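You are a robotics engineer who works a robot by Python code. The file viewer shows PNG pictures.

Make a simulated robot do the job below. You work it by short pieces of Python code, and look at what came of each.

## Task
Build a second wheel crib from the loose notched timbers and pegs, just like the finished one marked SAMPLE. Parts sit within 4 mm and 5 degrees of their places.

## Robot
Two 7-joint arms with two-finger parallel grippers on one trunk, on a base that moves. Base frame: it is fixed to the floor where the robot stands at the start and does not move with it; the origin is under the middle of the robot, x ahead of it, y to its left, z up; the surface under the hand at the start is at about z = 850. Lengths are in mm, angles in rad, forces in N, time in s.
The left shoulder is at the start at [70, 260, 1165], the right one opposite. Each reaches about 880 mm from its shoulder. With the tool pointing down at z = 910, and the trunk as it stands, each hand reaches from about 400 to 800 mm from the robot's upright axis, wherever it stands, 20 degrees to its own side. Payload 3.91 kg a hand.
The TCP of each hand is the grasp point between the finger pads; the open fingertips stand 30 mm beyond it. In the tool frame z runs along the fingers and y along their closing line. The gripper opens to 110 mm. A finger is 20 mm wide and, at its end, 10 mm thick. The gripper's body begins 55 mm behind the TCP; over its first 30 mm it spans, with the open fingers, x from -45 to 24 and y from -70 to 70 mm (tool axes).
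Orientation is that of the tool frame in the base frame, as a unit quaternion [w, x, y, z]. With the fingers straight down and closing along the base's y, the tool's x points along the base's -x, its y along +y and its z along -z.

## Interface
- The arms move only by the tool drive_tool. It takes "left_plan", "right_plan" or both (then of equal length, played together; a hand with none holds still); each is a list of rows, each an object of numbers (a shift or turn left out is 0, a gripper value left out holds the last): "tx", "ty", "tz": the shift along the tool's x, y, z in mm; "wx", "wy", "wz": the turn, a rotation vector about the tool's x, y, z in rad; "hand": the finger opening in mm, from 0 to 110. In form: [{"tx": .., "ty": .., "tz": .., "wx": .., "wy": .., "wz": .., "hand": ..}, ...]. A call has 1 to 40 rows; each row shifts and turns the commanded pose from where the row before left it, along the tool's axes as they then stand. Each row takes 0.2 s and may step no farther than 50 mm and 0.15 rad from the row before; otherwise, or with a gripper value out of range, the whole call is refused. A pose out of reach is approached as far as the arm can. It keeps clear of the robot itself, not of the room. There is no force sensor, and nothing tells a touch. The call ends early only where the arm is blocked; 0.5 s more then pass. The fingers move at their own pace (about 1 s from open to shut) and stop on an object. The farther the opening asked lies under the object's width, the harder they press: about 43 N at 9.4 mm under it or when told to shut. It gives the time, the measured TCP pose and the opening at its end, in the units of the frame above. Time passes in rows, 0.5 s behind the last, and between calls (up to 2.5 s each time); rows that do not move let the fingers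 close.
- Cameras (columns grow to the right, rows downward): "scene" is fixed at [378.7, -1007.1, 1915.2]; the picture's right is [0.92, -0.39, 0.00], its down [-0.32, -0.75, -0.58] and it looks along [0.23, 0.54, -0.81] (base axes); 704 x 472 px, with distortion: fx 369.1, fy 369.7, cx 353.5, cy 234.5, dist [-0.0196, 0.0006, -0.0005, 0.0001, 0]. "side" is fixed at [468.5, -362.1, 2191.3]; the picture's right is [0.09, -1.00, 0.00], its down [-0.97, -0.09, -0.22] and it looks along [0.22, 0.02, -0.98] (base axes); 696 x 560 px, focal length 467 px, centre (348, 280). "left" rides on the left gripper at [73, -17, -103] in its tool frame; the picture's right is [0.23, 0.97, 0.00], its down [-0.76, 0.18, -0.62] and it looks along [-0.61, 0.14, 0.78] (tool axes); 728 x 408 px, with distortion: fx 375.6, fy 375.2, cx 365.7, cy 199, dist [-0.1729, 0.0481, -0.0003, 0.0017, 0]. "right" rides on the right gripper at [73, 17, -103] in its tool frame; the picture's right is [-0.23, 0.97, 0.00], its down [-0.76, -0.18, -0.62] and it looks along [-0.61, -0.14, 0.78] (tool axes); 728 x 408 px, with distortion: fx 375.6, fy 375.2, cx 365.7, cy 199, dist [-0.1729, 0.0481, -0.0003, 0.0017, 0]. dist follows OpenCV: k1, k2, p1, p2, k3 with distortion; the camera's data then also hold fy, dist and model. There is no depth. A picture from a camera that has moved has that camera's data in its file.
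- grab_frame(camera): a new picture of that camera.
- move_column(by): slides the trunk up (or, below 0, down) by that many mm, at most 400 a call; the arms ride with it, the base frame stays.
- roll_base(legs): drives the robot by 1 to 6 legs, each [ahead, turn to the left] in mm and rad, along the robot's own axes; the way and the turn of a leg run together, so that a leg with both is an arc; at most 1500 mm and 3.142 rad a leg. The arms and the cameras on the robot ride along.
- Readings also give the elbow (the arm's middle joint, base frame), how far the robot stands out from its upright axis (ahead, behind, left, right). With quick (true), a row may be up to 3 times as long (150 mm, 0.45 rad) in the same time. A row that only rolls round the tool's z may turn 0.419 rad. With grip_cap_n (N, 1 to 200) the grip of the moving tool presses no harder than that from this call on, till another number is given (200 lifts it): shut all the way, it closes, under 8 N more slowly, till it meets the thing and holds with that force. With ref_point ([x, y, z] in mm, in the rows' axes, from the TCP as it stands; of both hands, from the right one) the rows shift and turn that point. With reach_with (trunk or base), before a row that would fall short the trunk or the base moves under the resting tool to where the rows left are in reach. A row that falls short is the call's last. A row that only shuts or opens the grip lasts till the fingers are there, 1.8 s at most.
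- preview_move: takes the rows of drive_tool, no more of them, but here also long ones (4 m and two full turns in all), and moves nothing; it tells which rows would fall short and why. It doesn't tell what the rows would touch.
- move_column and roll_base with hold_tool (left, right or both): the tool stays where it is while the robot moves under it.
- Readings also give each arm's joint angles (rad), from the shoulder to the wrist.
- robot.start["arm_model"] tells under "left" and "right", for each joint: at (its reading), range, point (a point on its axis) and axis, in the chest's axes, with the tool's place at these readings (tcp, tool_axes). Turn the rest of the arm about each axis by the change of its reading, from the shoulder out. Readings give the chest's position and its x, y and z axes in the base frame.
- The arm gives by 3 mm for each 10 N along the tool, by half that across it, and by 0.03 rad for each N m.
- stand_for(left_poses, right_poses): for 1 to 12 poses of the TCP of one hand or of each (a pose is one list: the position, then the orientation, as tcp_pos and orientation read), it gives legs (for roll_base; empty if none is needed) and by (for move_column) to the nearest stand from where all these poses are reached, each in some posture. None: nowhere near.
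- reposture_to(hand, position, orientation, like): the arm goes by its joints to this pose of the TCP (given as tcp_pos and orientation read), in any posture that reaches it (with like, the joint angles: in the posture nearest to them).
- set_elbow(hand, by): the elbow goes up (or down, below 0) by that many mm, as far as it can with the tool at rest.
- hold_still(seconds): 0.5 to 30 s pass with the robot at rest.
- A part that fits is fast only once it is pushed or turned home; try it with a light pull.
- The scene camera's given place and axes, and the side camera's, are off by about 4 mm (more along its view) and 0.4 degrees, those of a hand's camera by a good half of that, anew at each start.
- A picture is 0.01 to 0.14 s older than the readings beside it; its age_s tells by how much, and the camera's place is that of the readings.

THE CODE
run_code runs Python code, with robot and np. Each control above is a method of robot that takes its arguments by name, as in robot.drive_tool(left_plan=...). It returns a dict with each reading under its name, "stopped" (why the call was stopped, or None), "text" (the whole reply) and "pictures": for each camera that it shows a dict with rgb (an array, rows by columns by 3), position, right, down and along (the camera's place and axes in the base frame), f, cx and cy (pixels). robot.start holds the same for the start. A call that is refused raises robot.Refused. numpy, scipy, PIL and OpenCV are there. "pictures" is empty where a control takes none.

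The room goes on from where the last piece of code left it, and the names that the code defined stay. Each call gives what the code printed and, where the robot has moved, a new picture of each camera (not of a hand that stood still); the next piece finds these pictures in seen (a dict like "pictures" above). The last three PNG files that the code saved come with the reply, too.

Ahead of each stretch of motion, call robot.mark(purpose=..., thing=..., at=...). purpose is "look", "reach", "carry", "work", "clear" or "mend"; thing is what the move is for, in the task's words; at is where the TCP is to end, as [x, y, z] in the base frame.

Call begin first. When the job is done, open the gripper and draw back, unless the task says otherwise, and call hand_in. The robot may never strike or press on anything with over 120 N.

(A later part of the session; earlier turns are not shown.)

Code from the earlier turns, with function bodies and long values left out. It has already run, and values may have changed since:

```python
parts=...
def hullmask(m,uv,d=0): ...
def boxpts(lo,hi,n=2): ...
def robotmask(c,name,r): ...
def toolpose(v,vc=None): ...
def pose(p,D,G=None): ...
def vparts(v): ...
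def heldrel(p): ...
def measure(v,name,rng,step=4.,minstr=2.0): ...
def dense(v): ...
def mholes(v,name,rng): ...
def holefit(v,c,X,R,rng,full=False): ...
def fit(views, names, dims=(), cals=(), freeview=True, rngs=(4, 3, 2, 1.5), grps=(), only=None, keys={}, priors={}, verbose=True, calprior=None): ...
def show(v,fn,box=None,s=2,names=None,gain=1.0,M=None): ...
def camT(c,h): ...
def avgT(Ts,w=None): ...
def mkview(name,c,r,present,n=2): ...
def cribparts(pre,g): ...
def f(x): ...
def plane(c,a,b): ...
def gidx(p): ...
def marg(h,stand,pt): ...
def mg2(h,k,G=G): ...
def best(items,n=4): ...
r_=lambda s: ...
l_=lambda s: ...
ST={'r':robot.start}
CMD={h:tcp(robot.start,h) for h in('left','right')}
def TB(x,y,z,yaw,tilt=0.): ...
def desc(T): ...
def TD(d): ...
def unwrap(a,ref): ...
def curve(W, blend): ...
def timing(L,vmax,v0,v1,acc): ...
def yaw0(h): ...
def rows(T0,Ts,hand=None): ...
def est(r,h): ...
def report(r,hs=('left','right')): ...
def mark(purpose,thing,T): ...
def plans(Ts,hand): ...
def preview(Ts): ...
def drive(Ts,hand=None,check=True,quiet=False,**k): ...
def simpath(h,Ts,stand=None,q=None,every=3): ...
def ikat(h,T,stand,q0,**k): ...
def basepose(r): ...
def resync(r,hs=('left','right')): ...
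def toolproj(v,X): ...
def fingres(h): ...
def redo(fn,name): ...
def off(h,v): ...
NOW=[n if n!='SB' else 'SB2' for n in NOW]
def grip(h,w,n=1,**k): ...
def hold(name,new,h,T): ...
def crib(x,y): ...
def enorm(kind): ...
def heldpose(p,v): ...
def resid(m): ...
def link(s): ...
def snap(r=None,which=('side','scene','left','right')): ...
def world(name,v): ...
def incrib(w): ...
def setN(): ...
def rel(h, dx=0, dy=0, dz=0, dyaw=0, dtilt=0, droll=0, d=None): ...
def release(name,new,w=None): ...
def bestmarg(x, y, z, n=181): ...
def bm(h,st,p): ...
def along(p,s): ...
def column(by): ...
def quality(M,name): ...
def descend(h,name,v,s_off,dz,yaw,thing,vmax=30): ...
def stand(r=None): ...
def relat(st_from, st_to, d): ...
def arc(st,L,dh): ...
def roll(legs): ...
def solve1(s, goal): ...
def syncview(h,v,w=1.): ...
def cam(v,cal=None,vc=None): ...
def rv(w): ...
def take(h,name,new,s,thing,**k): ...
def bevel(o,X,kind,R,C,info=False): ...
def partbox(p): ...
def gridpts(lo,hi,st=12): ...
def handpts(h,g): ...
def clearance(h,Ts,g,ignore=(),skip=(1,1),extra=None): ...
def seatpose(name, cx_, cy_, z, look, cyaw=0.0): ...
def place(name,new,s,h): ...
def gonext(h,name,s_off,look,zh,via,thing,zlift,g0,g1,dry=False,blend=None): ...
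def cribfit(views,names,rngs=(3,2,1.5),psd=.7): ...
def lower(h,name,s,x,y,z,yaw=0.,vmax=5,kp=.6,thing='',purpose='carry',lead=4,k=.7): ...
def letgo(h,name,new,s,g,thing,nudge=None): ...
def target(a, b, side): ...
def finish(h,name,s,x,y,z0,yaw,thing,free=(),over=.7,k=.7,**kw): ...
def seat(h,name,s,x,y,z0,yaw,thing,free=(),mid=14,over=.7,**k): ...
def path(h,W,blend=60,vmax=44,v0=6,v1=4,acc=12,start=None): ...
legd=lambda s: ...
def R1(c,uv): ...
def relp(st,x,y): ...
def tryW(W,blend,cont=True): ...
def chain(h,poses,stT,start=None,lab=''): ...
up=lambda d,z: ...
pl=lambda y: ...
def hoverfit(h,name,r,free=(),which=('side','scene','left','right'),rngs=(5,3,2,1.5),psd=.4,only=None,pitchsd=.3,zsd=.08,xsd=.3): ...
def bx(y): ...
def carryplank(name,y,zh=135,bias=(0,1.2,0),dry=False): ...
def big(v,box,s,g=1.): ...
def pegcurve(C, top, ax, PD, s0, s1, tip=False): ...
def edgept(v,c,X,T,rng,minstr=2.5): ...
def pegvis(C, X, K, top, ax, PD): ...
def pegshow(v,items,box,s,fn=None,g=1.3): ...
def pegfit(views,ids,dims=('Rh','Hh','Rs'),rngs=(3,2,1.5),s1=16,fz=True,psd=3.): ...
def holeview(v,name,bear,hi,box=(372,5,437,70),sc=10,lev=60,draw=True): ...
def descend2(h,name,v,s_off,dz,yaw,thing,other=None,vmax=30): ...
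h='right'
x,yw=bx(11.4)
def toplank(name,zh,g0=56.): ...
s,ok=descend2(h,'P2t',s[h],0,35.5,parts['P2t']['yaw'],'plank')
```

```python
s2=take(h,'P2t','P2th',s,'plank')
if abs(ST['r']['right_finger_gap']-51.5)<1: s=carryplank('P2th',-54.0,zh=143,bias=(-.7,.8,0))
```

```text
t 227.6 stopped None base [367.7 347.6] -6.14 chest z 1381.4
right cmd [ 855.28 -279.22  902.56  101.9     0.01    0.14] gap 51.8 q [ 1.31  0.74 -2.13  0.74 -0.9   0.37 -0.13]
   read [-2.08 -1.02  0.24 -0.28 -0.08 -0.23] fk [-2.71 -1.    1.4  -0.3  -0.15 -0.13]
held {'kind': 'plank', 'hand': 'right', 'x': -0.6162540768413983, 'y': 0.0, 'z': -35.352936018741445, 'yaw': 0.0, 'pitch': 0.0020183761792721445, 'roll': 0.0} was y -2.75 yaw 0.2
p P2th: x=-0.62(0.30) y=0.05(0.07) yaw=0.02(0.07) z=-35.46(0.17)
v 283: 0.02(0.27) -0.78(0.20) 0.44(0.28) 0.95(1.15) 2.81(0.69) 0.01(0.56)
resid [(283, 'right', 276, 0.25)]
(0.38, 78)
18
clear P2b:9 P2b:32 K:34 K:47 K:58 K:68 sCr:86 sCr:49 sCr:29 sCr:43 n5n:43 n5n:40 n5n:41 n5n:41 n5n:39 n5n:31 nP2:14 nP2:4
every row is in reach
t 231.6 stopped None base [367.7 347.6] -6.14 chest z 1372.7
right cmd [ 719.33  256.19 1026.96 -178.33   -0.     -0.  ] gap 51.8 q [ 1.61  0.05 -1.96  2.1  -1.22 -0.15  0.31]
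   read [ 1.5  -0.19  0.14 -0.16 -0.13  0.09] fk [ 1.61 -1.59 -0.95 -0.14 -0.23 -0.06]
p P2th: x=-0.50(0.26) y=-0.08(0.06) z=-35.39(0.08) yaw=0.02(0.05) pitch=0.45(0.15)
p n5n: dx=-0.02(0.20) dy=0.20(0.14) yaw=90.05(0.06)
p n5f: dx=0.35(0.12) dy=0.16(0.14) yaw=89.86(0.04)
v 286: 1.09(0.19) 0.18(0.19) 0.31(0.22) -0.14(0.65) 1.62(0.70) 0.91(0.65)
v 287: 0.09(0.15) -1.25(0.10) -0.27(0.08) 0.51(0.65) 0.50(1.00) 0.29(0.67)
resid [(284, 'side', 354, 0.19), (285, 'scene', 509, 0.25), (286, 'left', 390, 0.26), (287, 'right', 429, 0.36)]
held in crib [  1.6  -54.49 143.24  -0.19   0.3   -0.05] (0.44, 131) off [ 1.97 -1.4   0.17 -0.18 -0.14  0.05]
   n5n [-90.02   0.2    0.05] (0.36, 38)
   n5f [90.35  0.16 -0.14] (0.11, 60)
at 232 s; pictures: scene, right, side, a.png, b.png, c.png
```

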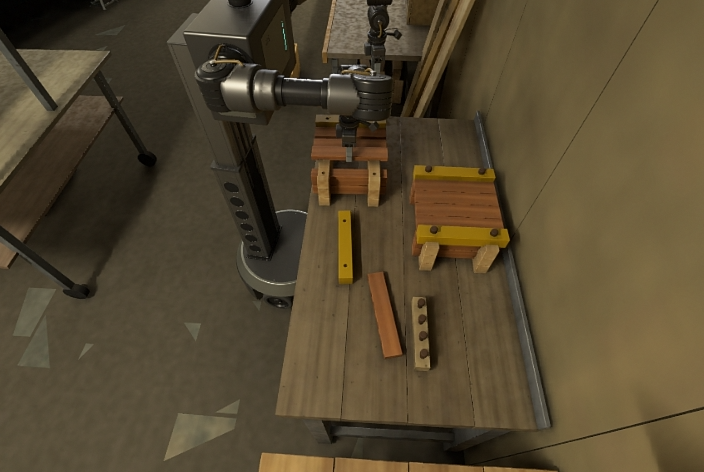

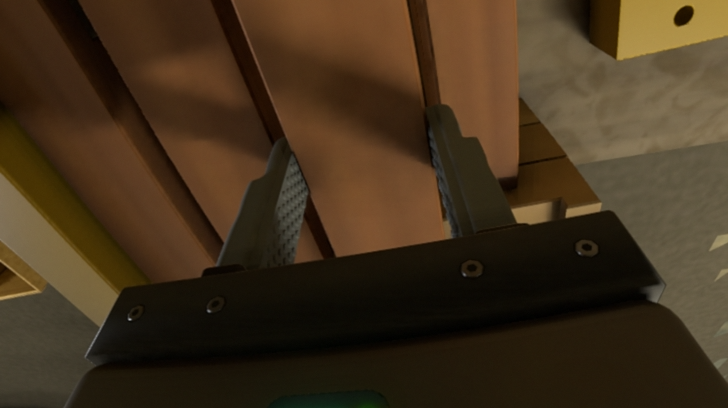

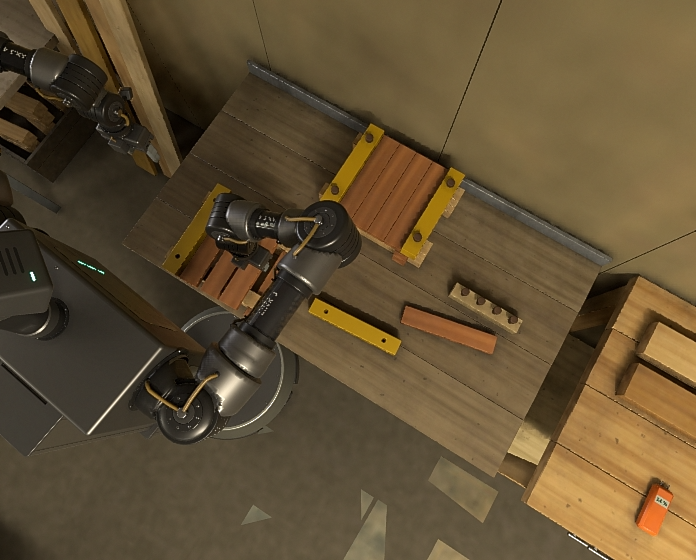

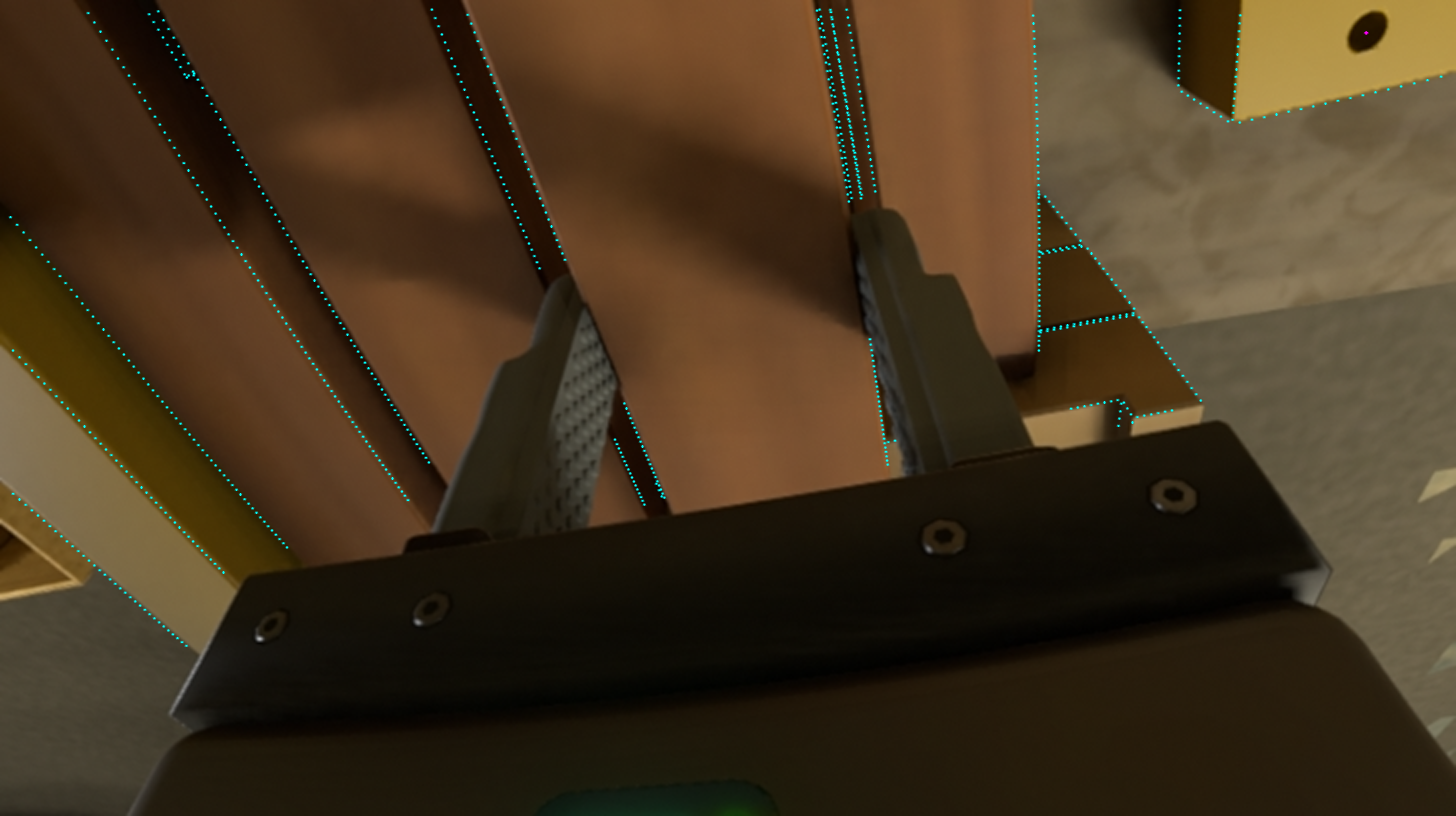

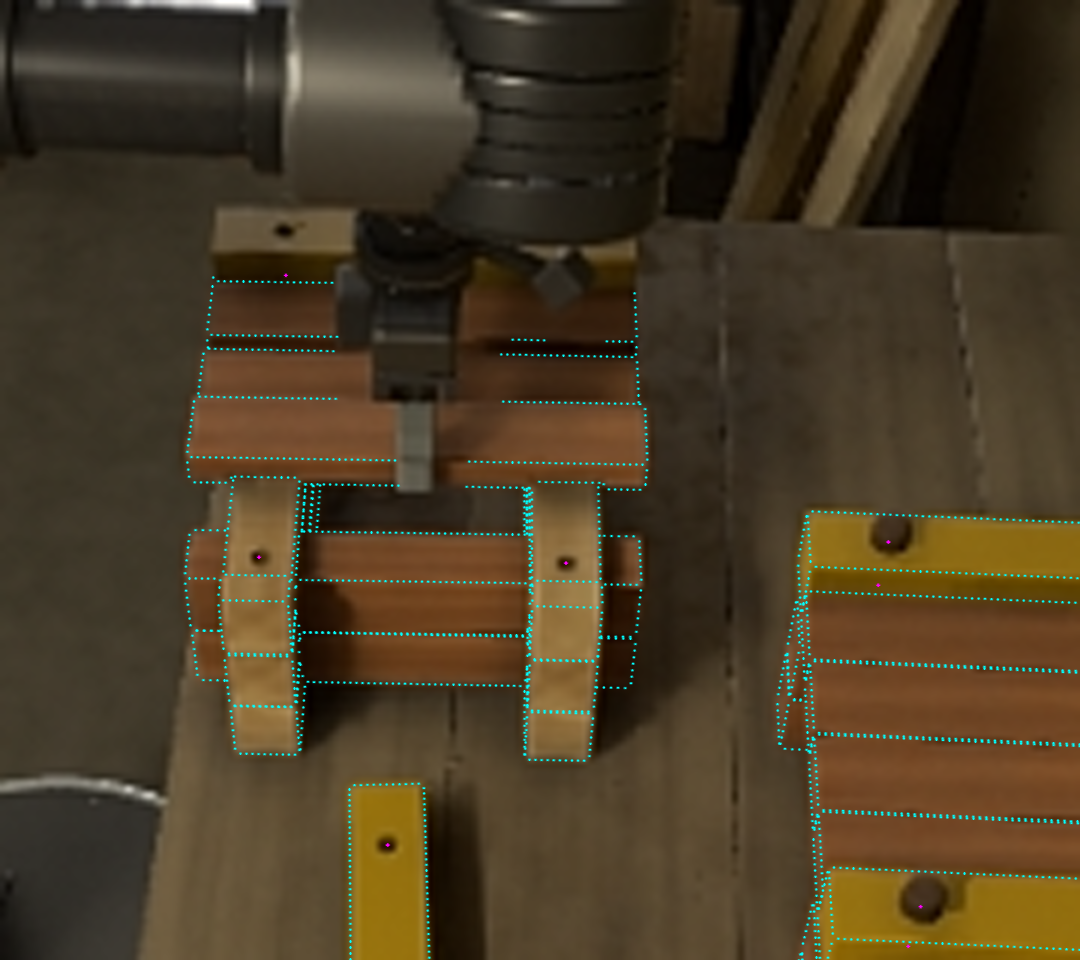

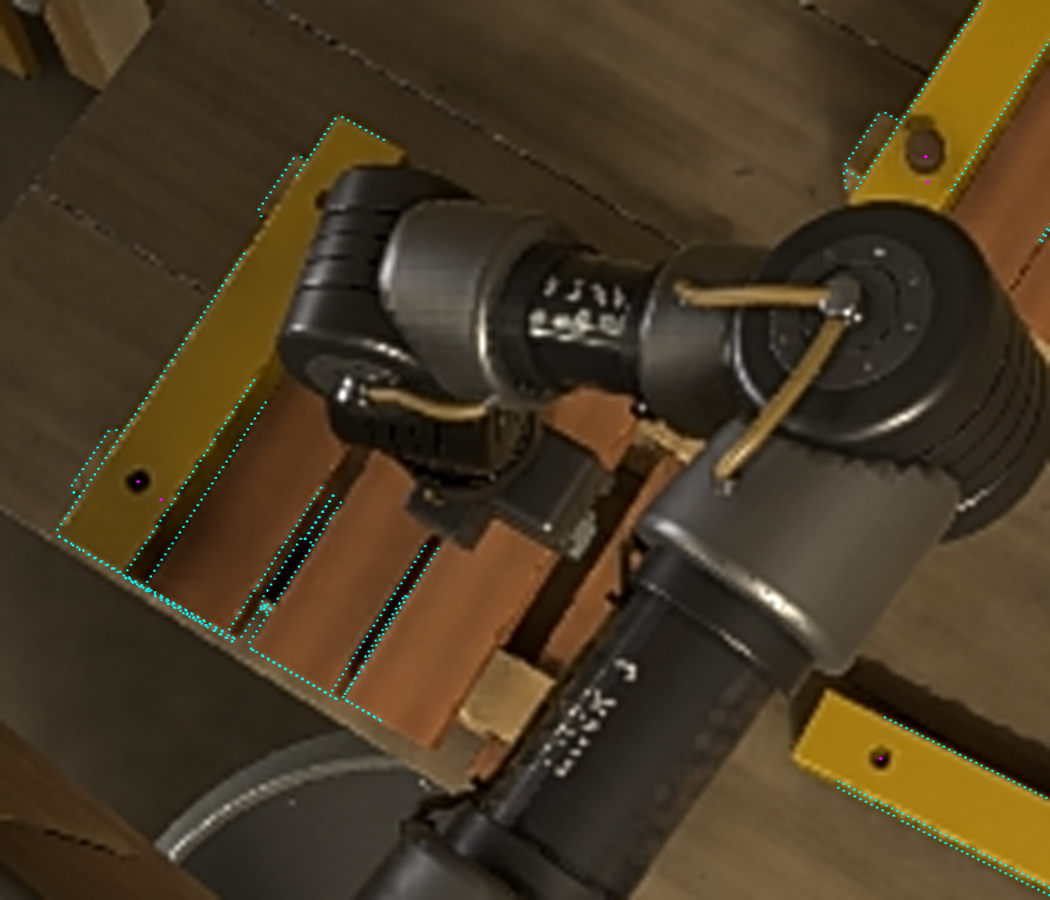

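```python
x,yw=bx(-54);print(x,yw)
s,ok=finish(h,'P2th',s,x+.1,-53.7,124,yw,'plank',free=['n5n','n5f','nP2'],k=.7)
show(s['right'],'a.png');show(s['scene'],'b.png',box=(280,80,460,240),s=6)
```

```text
0.12300201346281625 -0.043071368174253166
t 233.2 stopped None base [367.7 347.6] -6.14 chest z 1372.8
right cmd [ 718.29  256.71 1007.01 -178.18   -0.09   -0.  ] gap 51.8 q [ 1.57  0.04 -1.98  2.07 -1.21 -0.18  0.29]
   read [ 1.87  0.19  2.59 -0.42 -0.49 -0.01] fk [ 1.74 -0.1   1.84 -0.24 -0.41 -0.11]
p P2th: x=-0.48(0.27) y=-0.11(0.05) z=-35.37(0.08) yaw=0.02(0.05) pitch=0.18(0.18)
p n5n: dx=-0.05(0.19) dy=0.50(0.15) yaw=90.04(0.06)
p n5f: dx=0.38(0.14) dy=0.15(0.14) yaw=89.84(0.04)
p nP2: dx=0.22(0.17) dy=-15.92(0.12) yaw=-0.10(0.06)
v 290: 1.19(0.16) 0.48(0.20) 0.46(0.21) -0.50(0.67) 1.88(0.65) 1.16(0.57)
v 291: -0.10(0.22) -0.80(0.11) -0.02(0.08) 0.24(0.63) 1.42(1.00) 0.52(0.90)
resid [(288, 'side', 363, 0.18), (289, 'scene', 491, 0.23), (290, 'left', 373, 0.23), (291, 'right', 481, 0.28)]
held in crib [ -0.02 -53.51 125.72  -0.18  -0.4    0.07] (0.24, 130) off [ 1.8  -0.94  2.58 -0.31 -0.49 -0.07]
   n5n [-90.05   0.5    0.04] (0.18, 26)
   n5f [90.38  0.15 -0.16] (0.11, 55)
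   nP2 [ 0.22 10.71 -0.1 ] (0.29, 168)
seated False
at 233 s; pictures: scene, right, side, a.png, b.png
```

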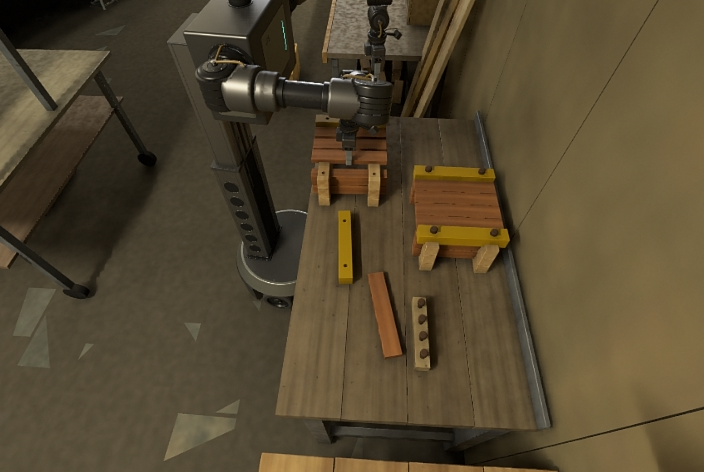

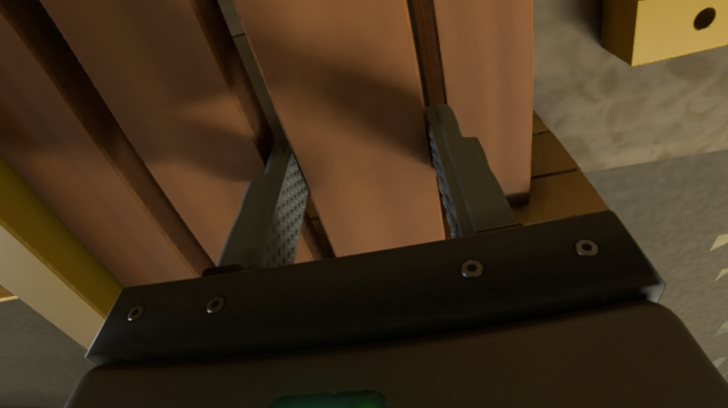

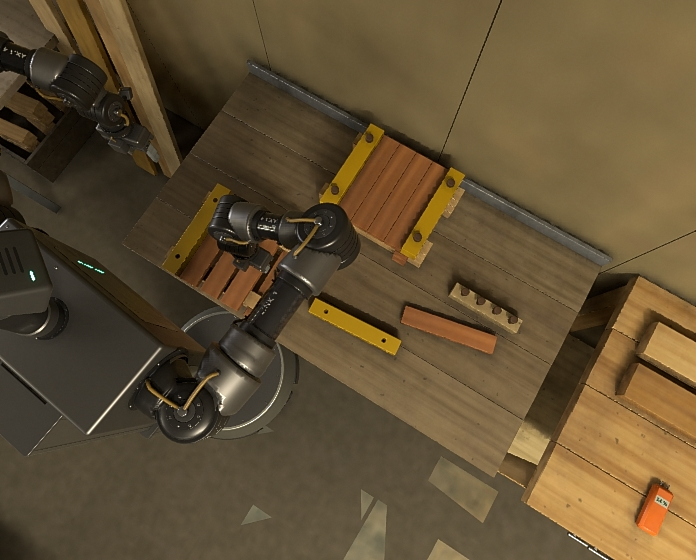

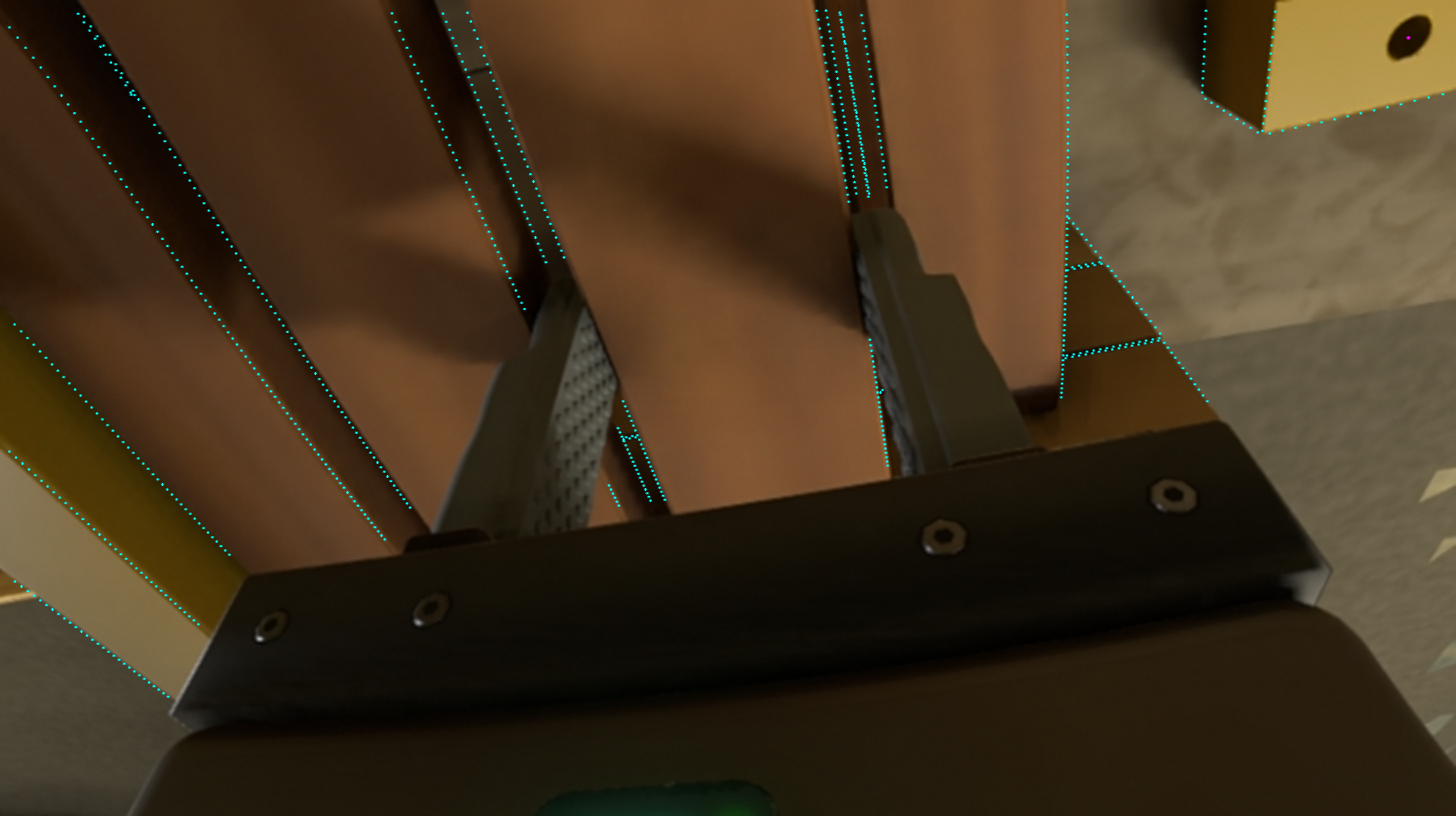

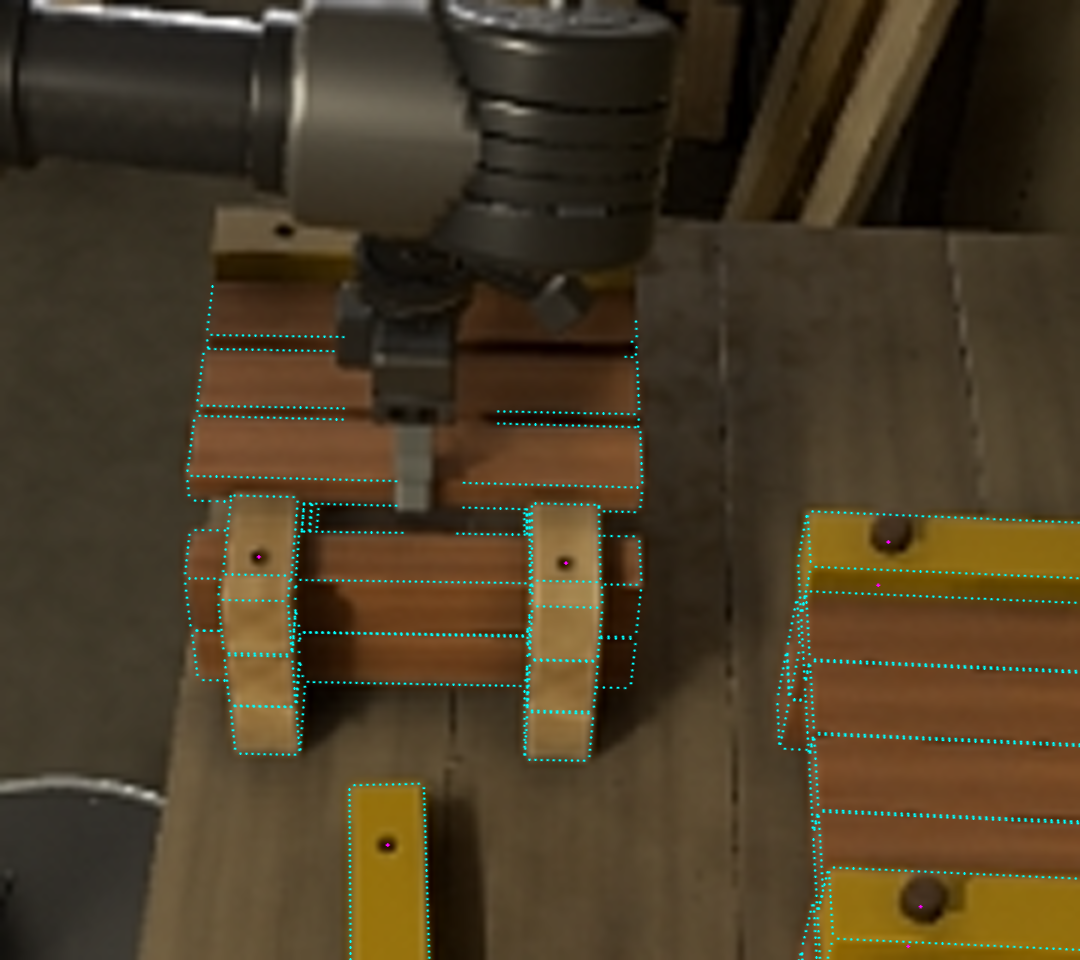

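```python
T=TD(rel(h,0,0,-1.8,0.1,0.2));mark('carry','plank',T);r=drive({h:[T]})
s,M=hoverfit(h,'P2th',r,free=['n5n','n5f','nP2'],psd=.25,rngs=(3,2,1.5))
show(s['right'],'a.png');show(s['scene'],'b.png',box=(300,120,400,210),s=10,names=[])
```

```text
t 233.7 stopped None base [367.7 347.6] -6.14 chest z 1373.0
right cmd [ 718.29  256.71 1005.21 -178.08    0.11   -0.  ] gap 51.8 q [ 1.57  0.04 -1.98  2.08 -1.21 -0.2   0.29]
   read [ 0.8   0.78  1.59 -0.41  0.21  0.18] fk [ 2.88 -0.39  1.85 -0.36  0.31 -0.11]
p P2th: x=-0.52(0.27) y=-0.10(0.06) z=-35.35(0.08) yaw=0.03(0.05) pitch=0.16(0.18)
p n5n: dx=-0.03(0.20) dy=0.68(0.16) yaw=90.04(0.06)
p n5f: dx=0.37(0.14) dy=0.18(0.14) yaw=89.85(0.04)
p nP2: dx=0.24(0.17) dy=-15.85(0.12) yaw=-0.07(0.06)
v 294: 0.72(0.16) 0.52(0.20) 0.53(0.21) 0.27(0.66) 1.88(0.65) 0.48(0.59)
v 295: -0.20(0.24) -0.81(0.12) 0.29(0.08) 0.56(0.63) 1.15(1.00) 0.43(0.96)
resid [(292, 'side', 366, 0.19), (293, 'scene', 487, 0.22), (294, 'left', 375, 0.22), (295, 'right', 474, 0.31)]
held in crib [  0.04 -53.22 123.56  -0.11   0.48   0.  ] (0.21, 134) off [ 1.27 -0.69  2.19 -0.35  0.21 -0.  ]
   n5n [-90.03   0.68   0.04] (0.15, 25)
   n5f [90.37  0.18 -0.15] (0.1, 56)
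   nP2 [ 0.24 10.78 -0.07] (0.33, 167)
at 234 s; pictures: scene, side, a.png, b.png
```

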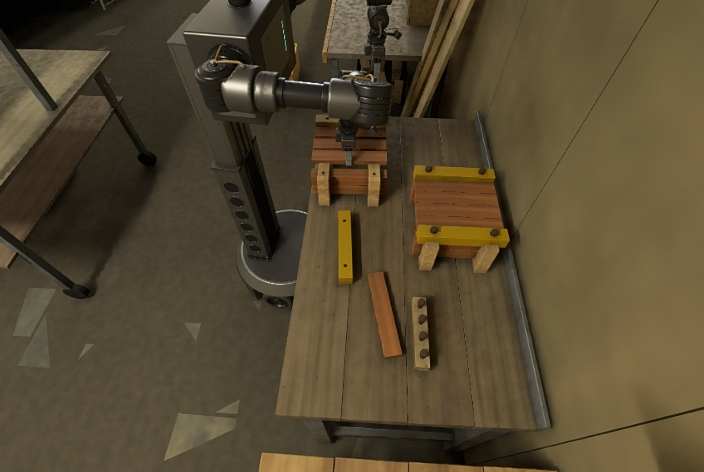

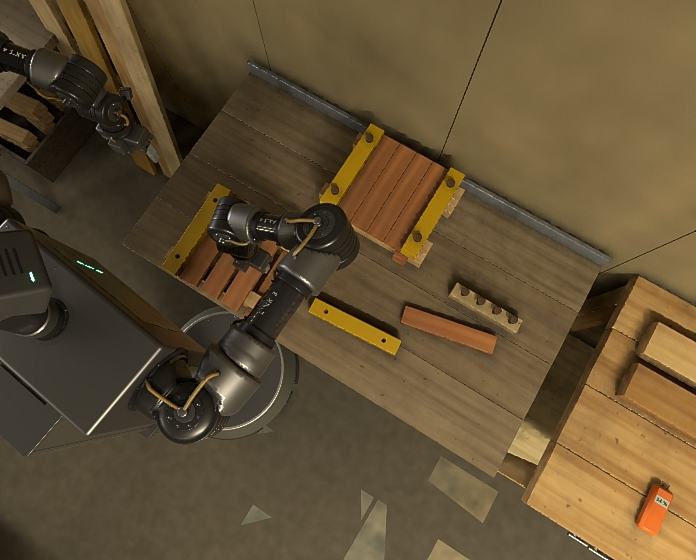

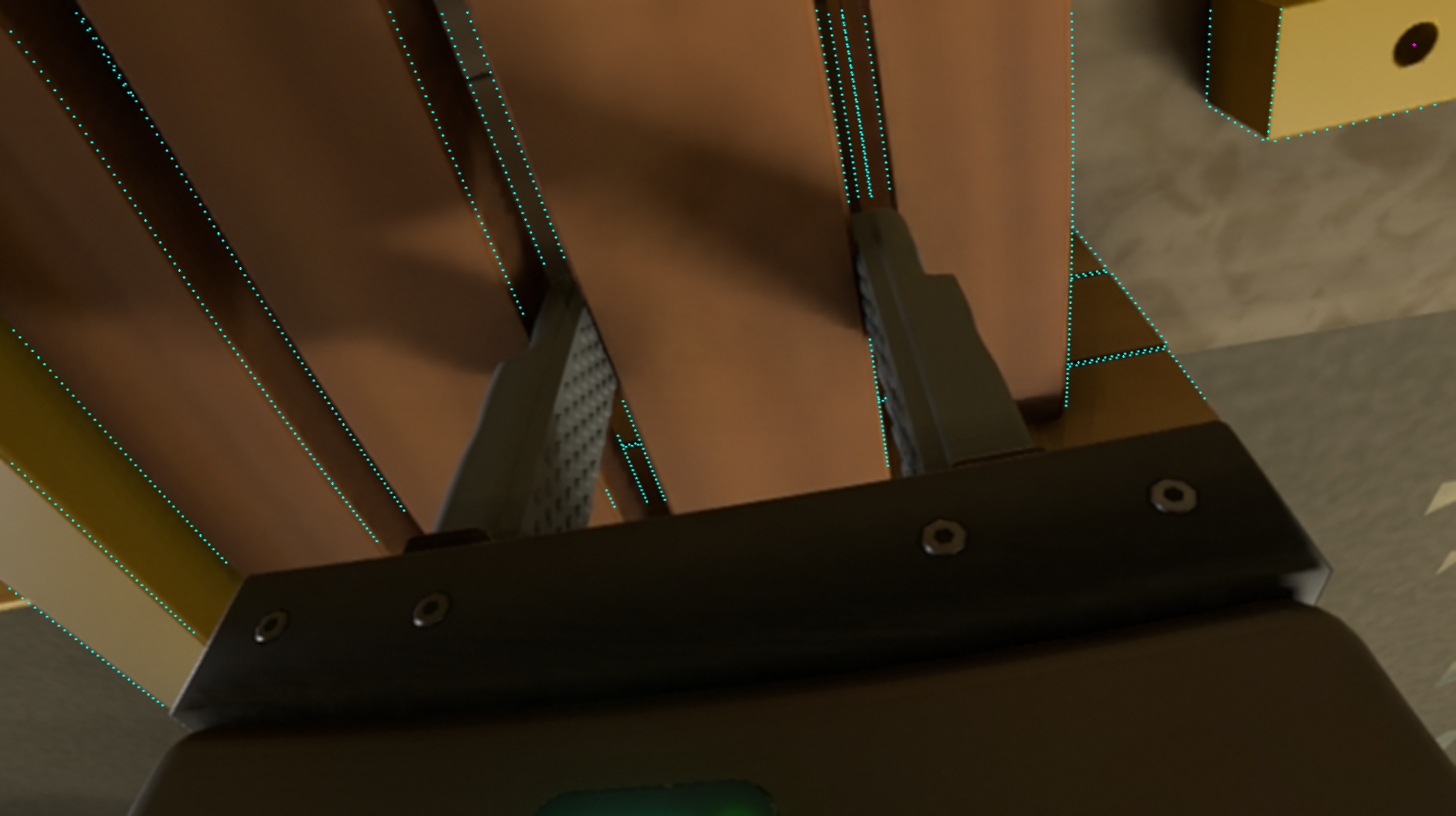

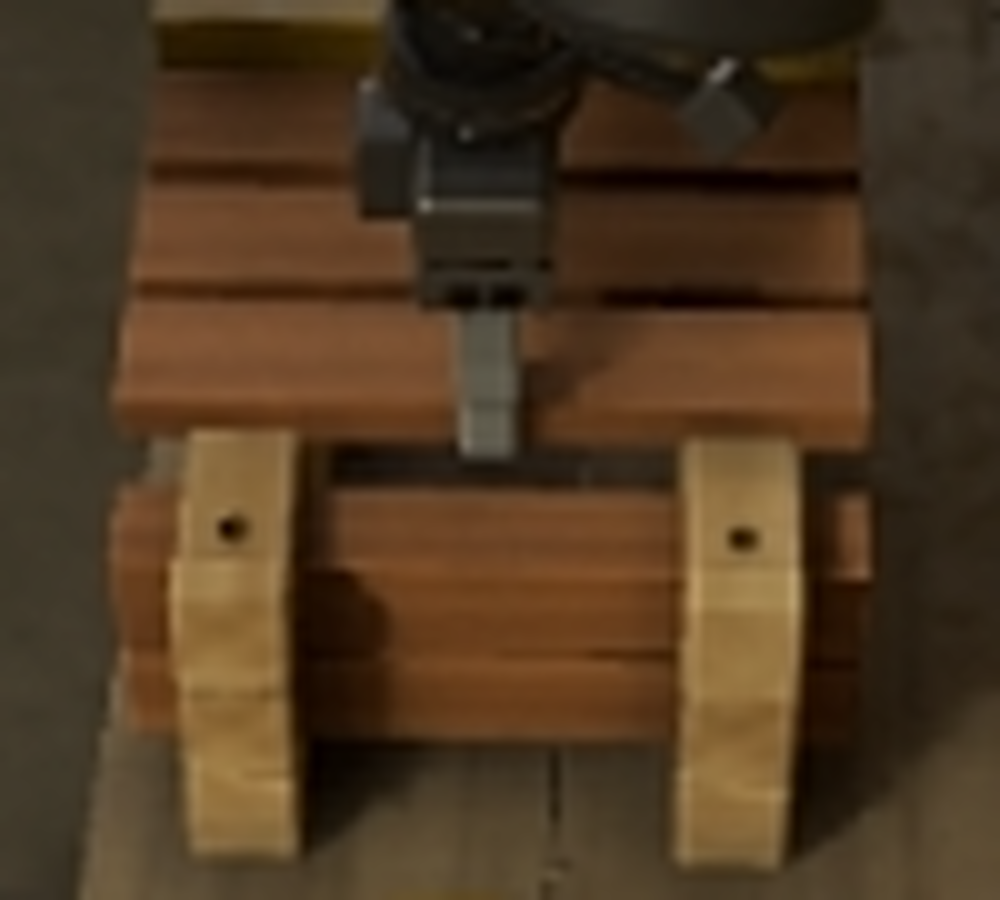

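```python
r=letgo(h,'P2th','nP1',s,56.,'plank')
parts['P2b'].update(yaw=102.0)
s=toplank('P2b',985)
cribfit([s['side'],s['scene'],s['left']],['nCl','nP3','nP2','nP1','n5n','n5f'],psd=.4)
show(s['right'],'a.png');show(s['side'],'c.png',box=(150,160,360,340),s=5)
```

```text
t 234.4 stopped None base [367.6 347.6] -6.14 chest z 1372.9
right cmd [ 718.29  256.71 1005.21 -178.08    0.11   -0.  ] gap 55.4 q [ 1.57  0.04 -1.99  2.08 -1.21 -0.21  0.29]
   read [-0.1  -0.55 -0.01 -0.41  0.21  0.18] fk [ 1.55 -0.92 -0.68 -0.39  0.21 -0.07]
clear nP2:0 nP2:16 nP1:36 nP1:39 n5f:55 n5f:49 n5f:63 n5f:92 n5f:130 sCr:117 sCr:96 sCr:82 sCr:85 K:83 K:70 K:62 K:58
t 238.4 stopped None base [367.7 347.5] -6.14 chest z 1374.1
right cmd [ 856.42 -281.04  985.    102.      0.      0.  ] gap 72.6 q [ 1.54  0.86 -2.13  0.97 -1.06  0.3  -0.12]
   read [-0.98 -3.12  1.5  -0.06 -0.02  0.16] fk [-1.66 -3.32  1.16  0.02  0.11  0.16]
p P2b: x=855.52(0.21) y=-281.37(0.33) yaw=101.97(0.11)
v 299: 0.66(0.19) -0.41(0.22) -0.12(0.31) -1.28(1.08) 1.37(0.76) 0.73(0.53)
resid [(299, 'right', 326, 0.38), (296, 'side', 268, 0.15), (297, 'scene', 331, 0.21)]
off [-0.41 -3.31  1.32  0.02  0.15  0.11] (0.38, 159)
   nCl [  0.21 127.5  124.    -0.04] (0.23, 182)
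   nP3 [  0.58  76.25 124.     0.21] (0.14, 98)
   nP2 [  0.07  11.05 124.    -0.04] (0.7, 50)
   nP1 [ -0.08 -53.23 124.    -0.06] (0.22, 80)
   n5n [-89.93   0.31  92.     0.06] (0.16, 28)
   n5f [90.24 -0.01 92.   -0.15] (0.1, 73)
at 238 s; pictures: scene, right, side, a.png, c.png
```

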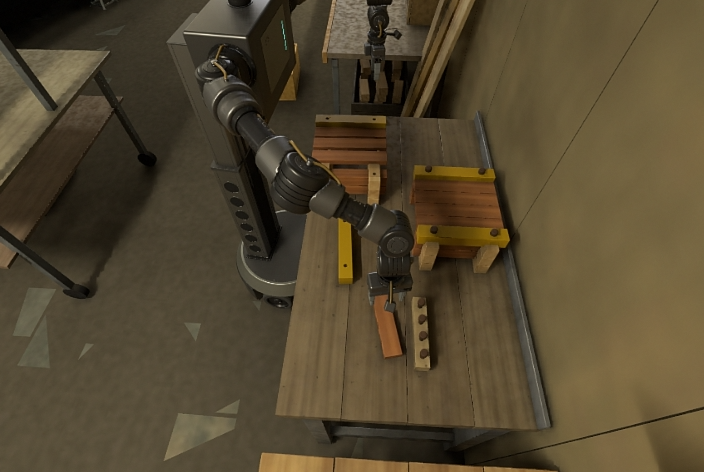

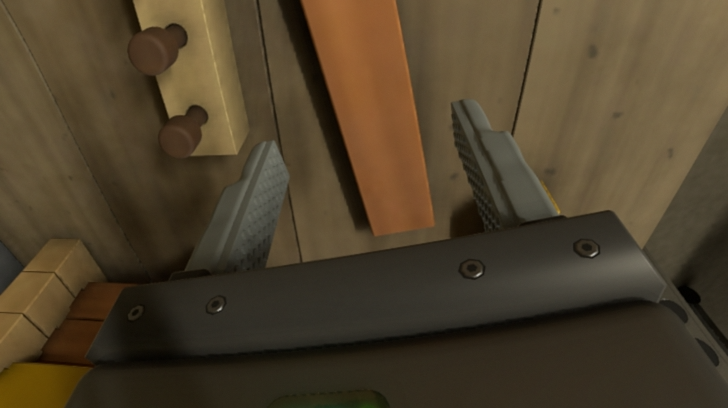

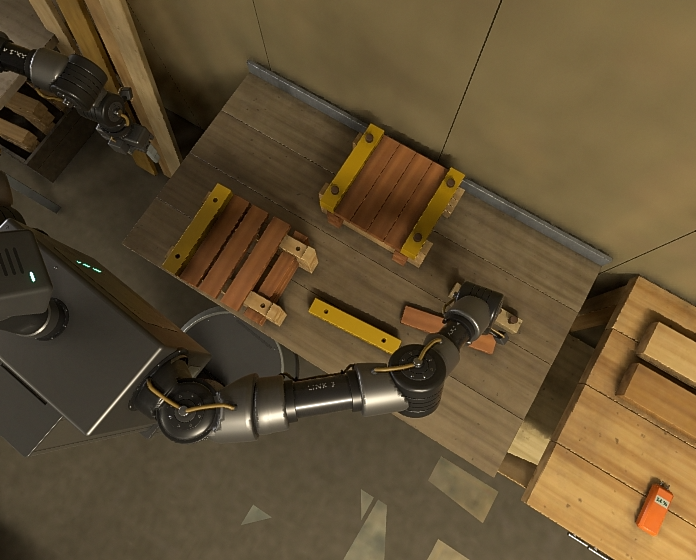

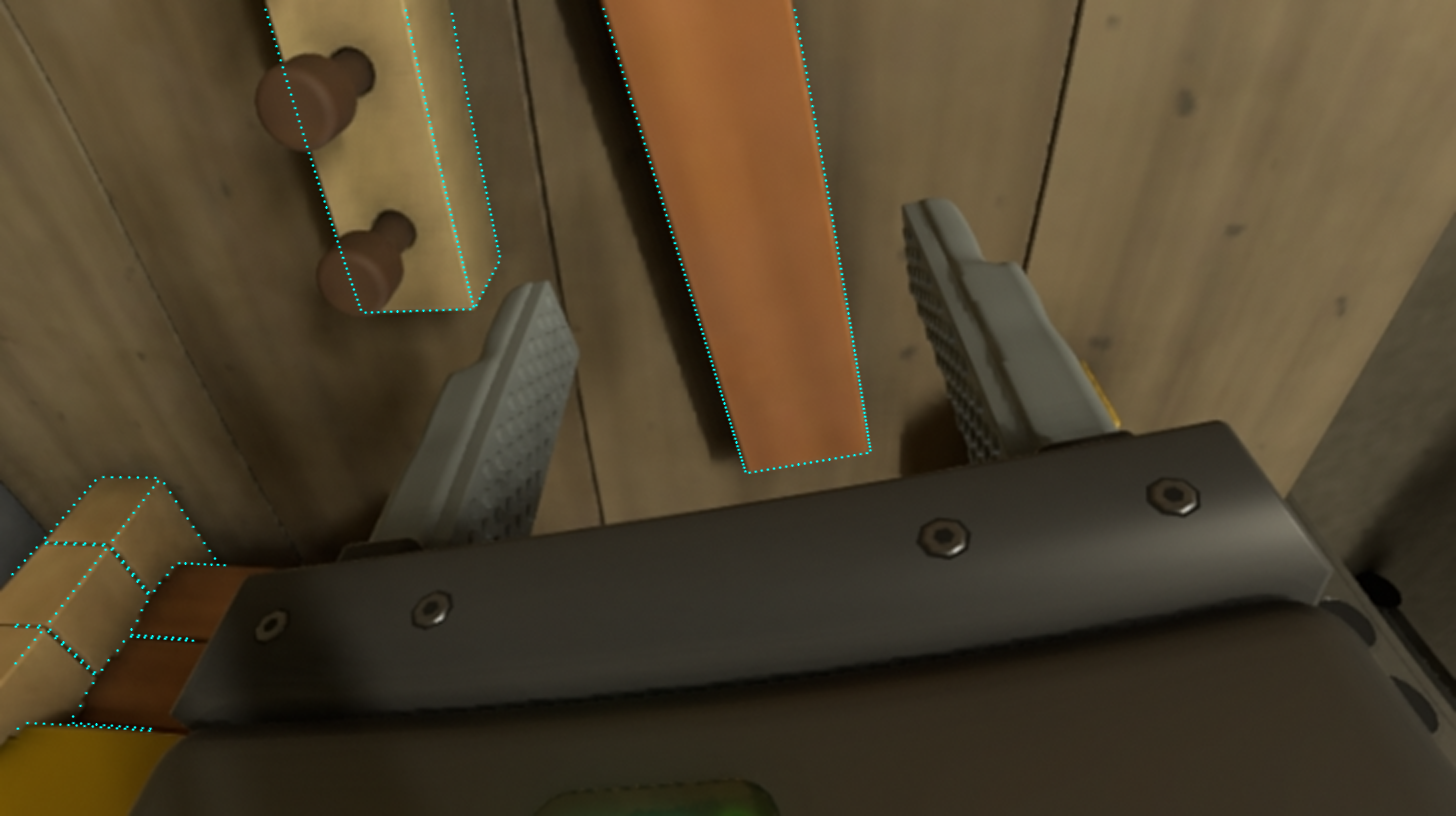

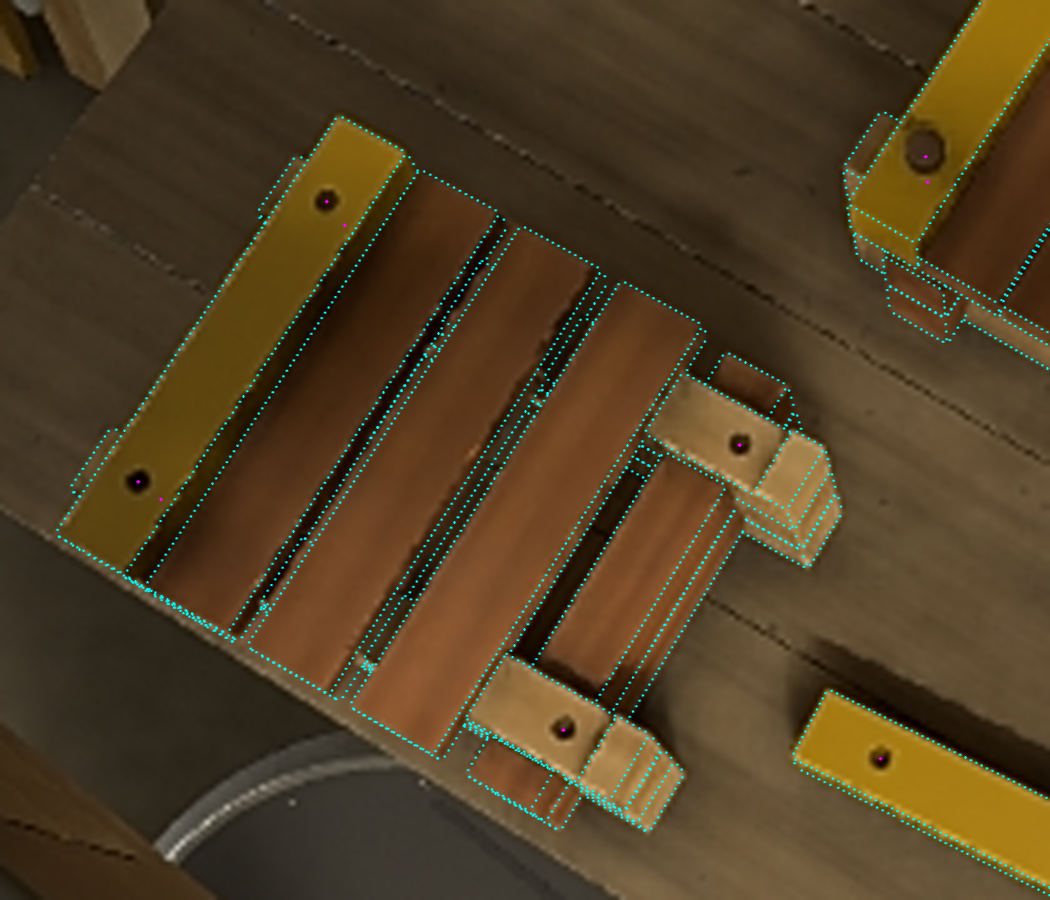

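```python
parts['nP2']['dy']+=4
M=fit([s['side'],s['scene'],s['left']],['nP2','nP3','nP1'],rngs=(4,3,2,1.5),keys={n:['dx','dy','yaw','dz'] for n in('nP2','nP3','nP1')})
for n in('nP3','nP2','nP1'): print(n,incrib(world(n,None)),quality(M,n));parts[n]['dz']=0.
show(s['side'],'c.png',box=(150,160,360,340),s=5);show(s['scene'],'b.png',box=(300,100,400,210),s=10)
```

```text
p nP2: dx=-0.27(0.18) dy=-11.29(0.49) yaw=0.35(0.35) dz=-0.08(0.33)
p nP3: dx=0.53(0.15) dy=-4.10(0.27) yaw=0.13(0.20) dz=-0.44(0.28)
p nP1: dx=-0.20(0.36) dy=-26.59(0.36) yaw=0.21(0.30) dz=0.12(0.27)
v 298: 0.56(0.16) 0.50(0.21) -0.70(0.21) 1.09(0.70) 1.56(0.63) 1.06(0.50)
resid [(296, 'side', 552, 0.16), (297, 'scene', 488, 0.2), (298, 'left', 407, 0.18)]
nP3 [  0.53  75.78 123.56   0.13  -0.     0.  ] (0.12, 111)
nP2 [ -0.27  15.34 123.92   0.35  -0.     0.  ] (0.33, 99)
nP1 [ -0.2  -53.22 124.12   0.21  -0.     0.  ] (0.13, 113)
at 238 s; pictures: c.png, b.png
```

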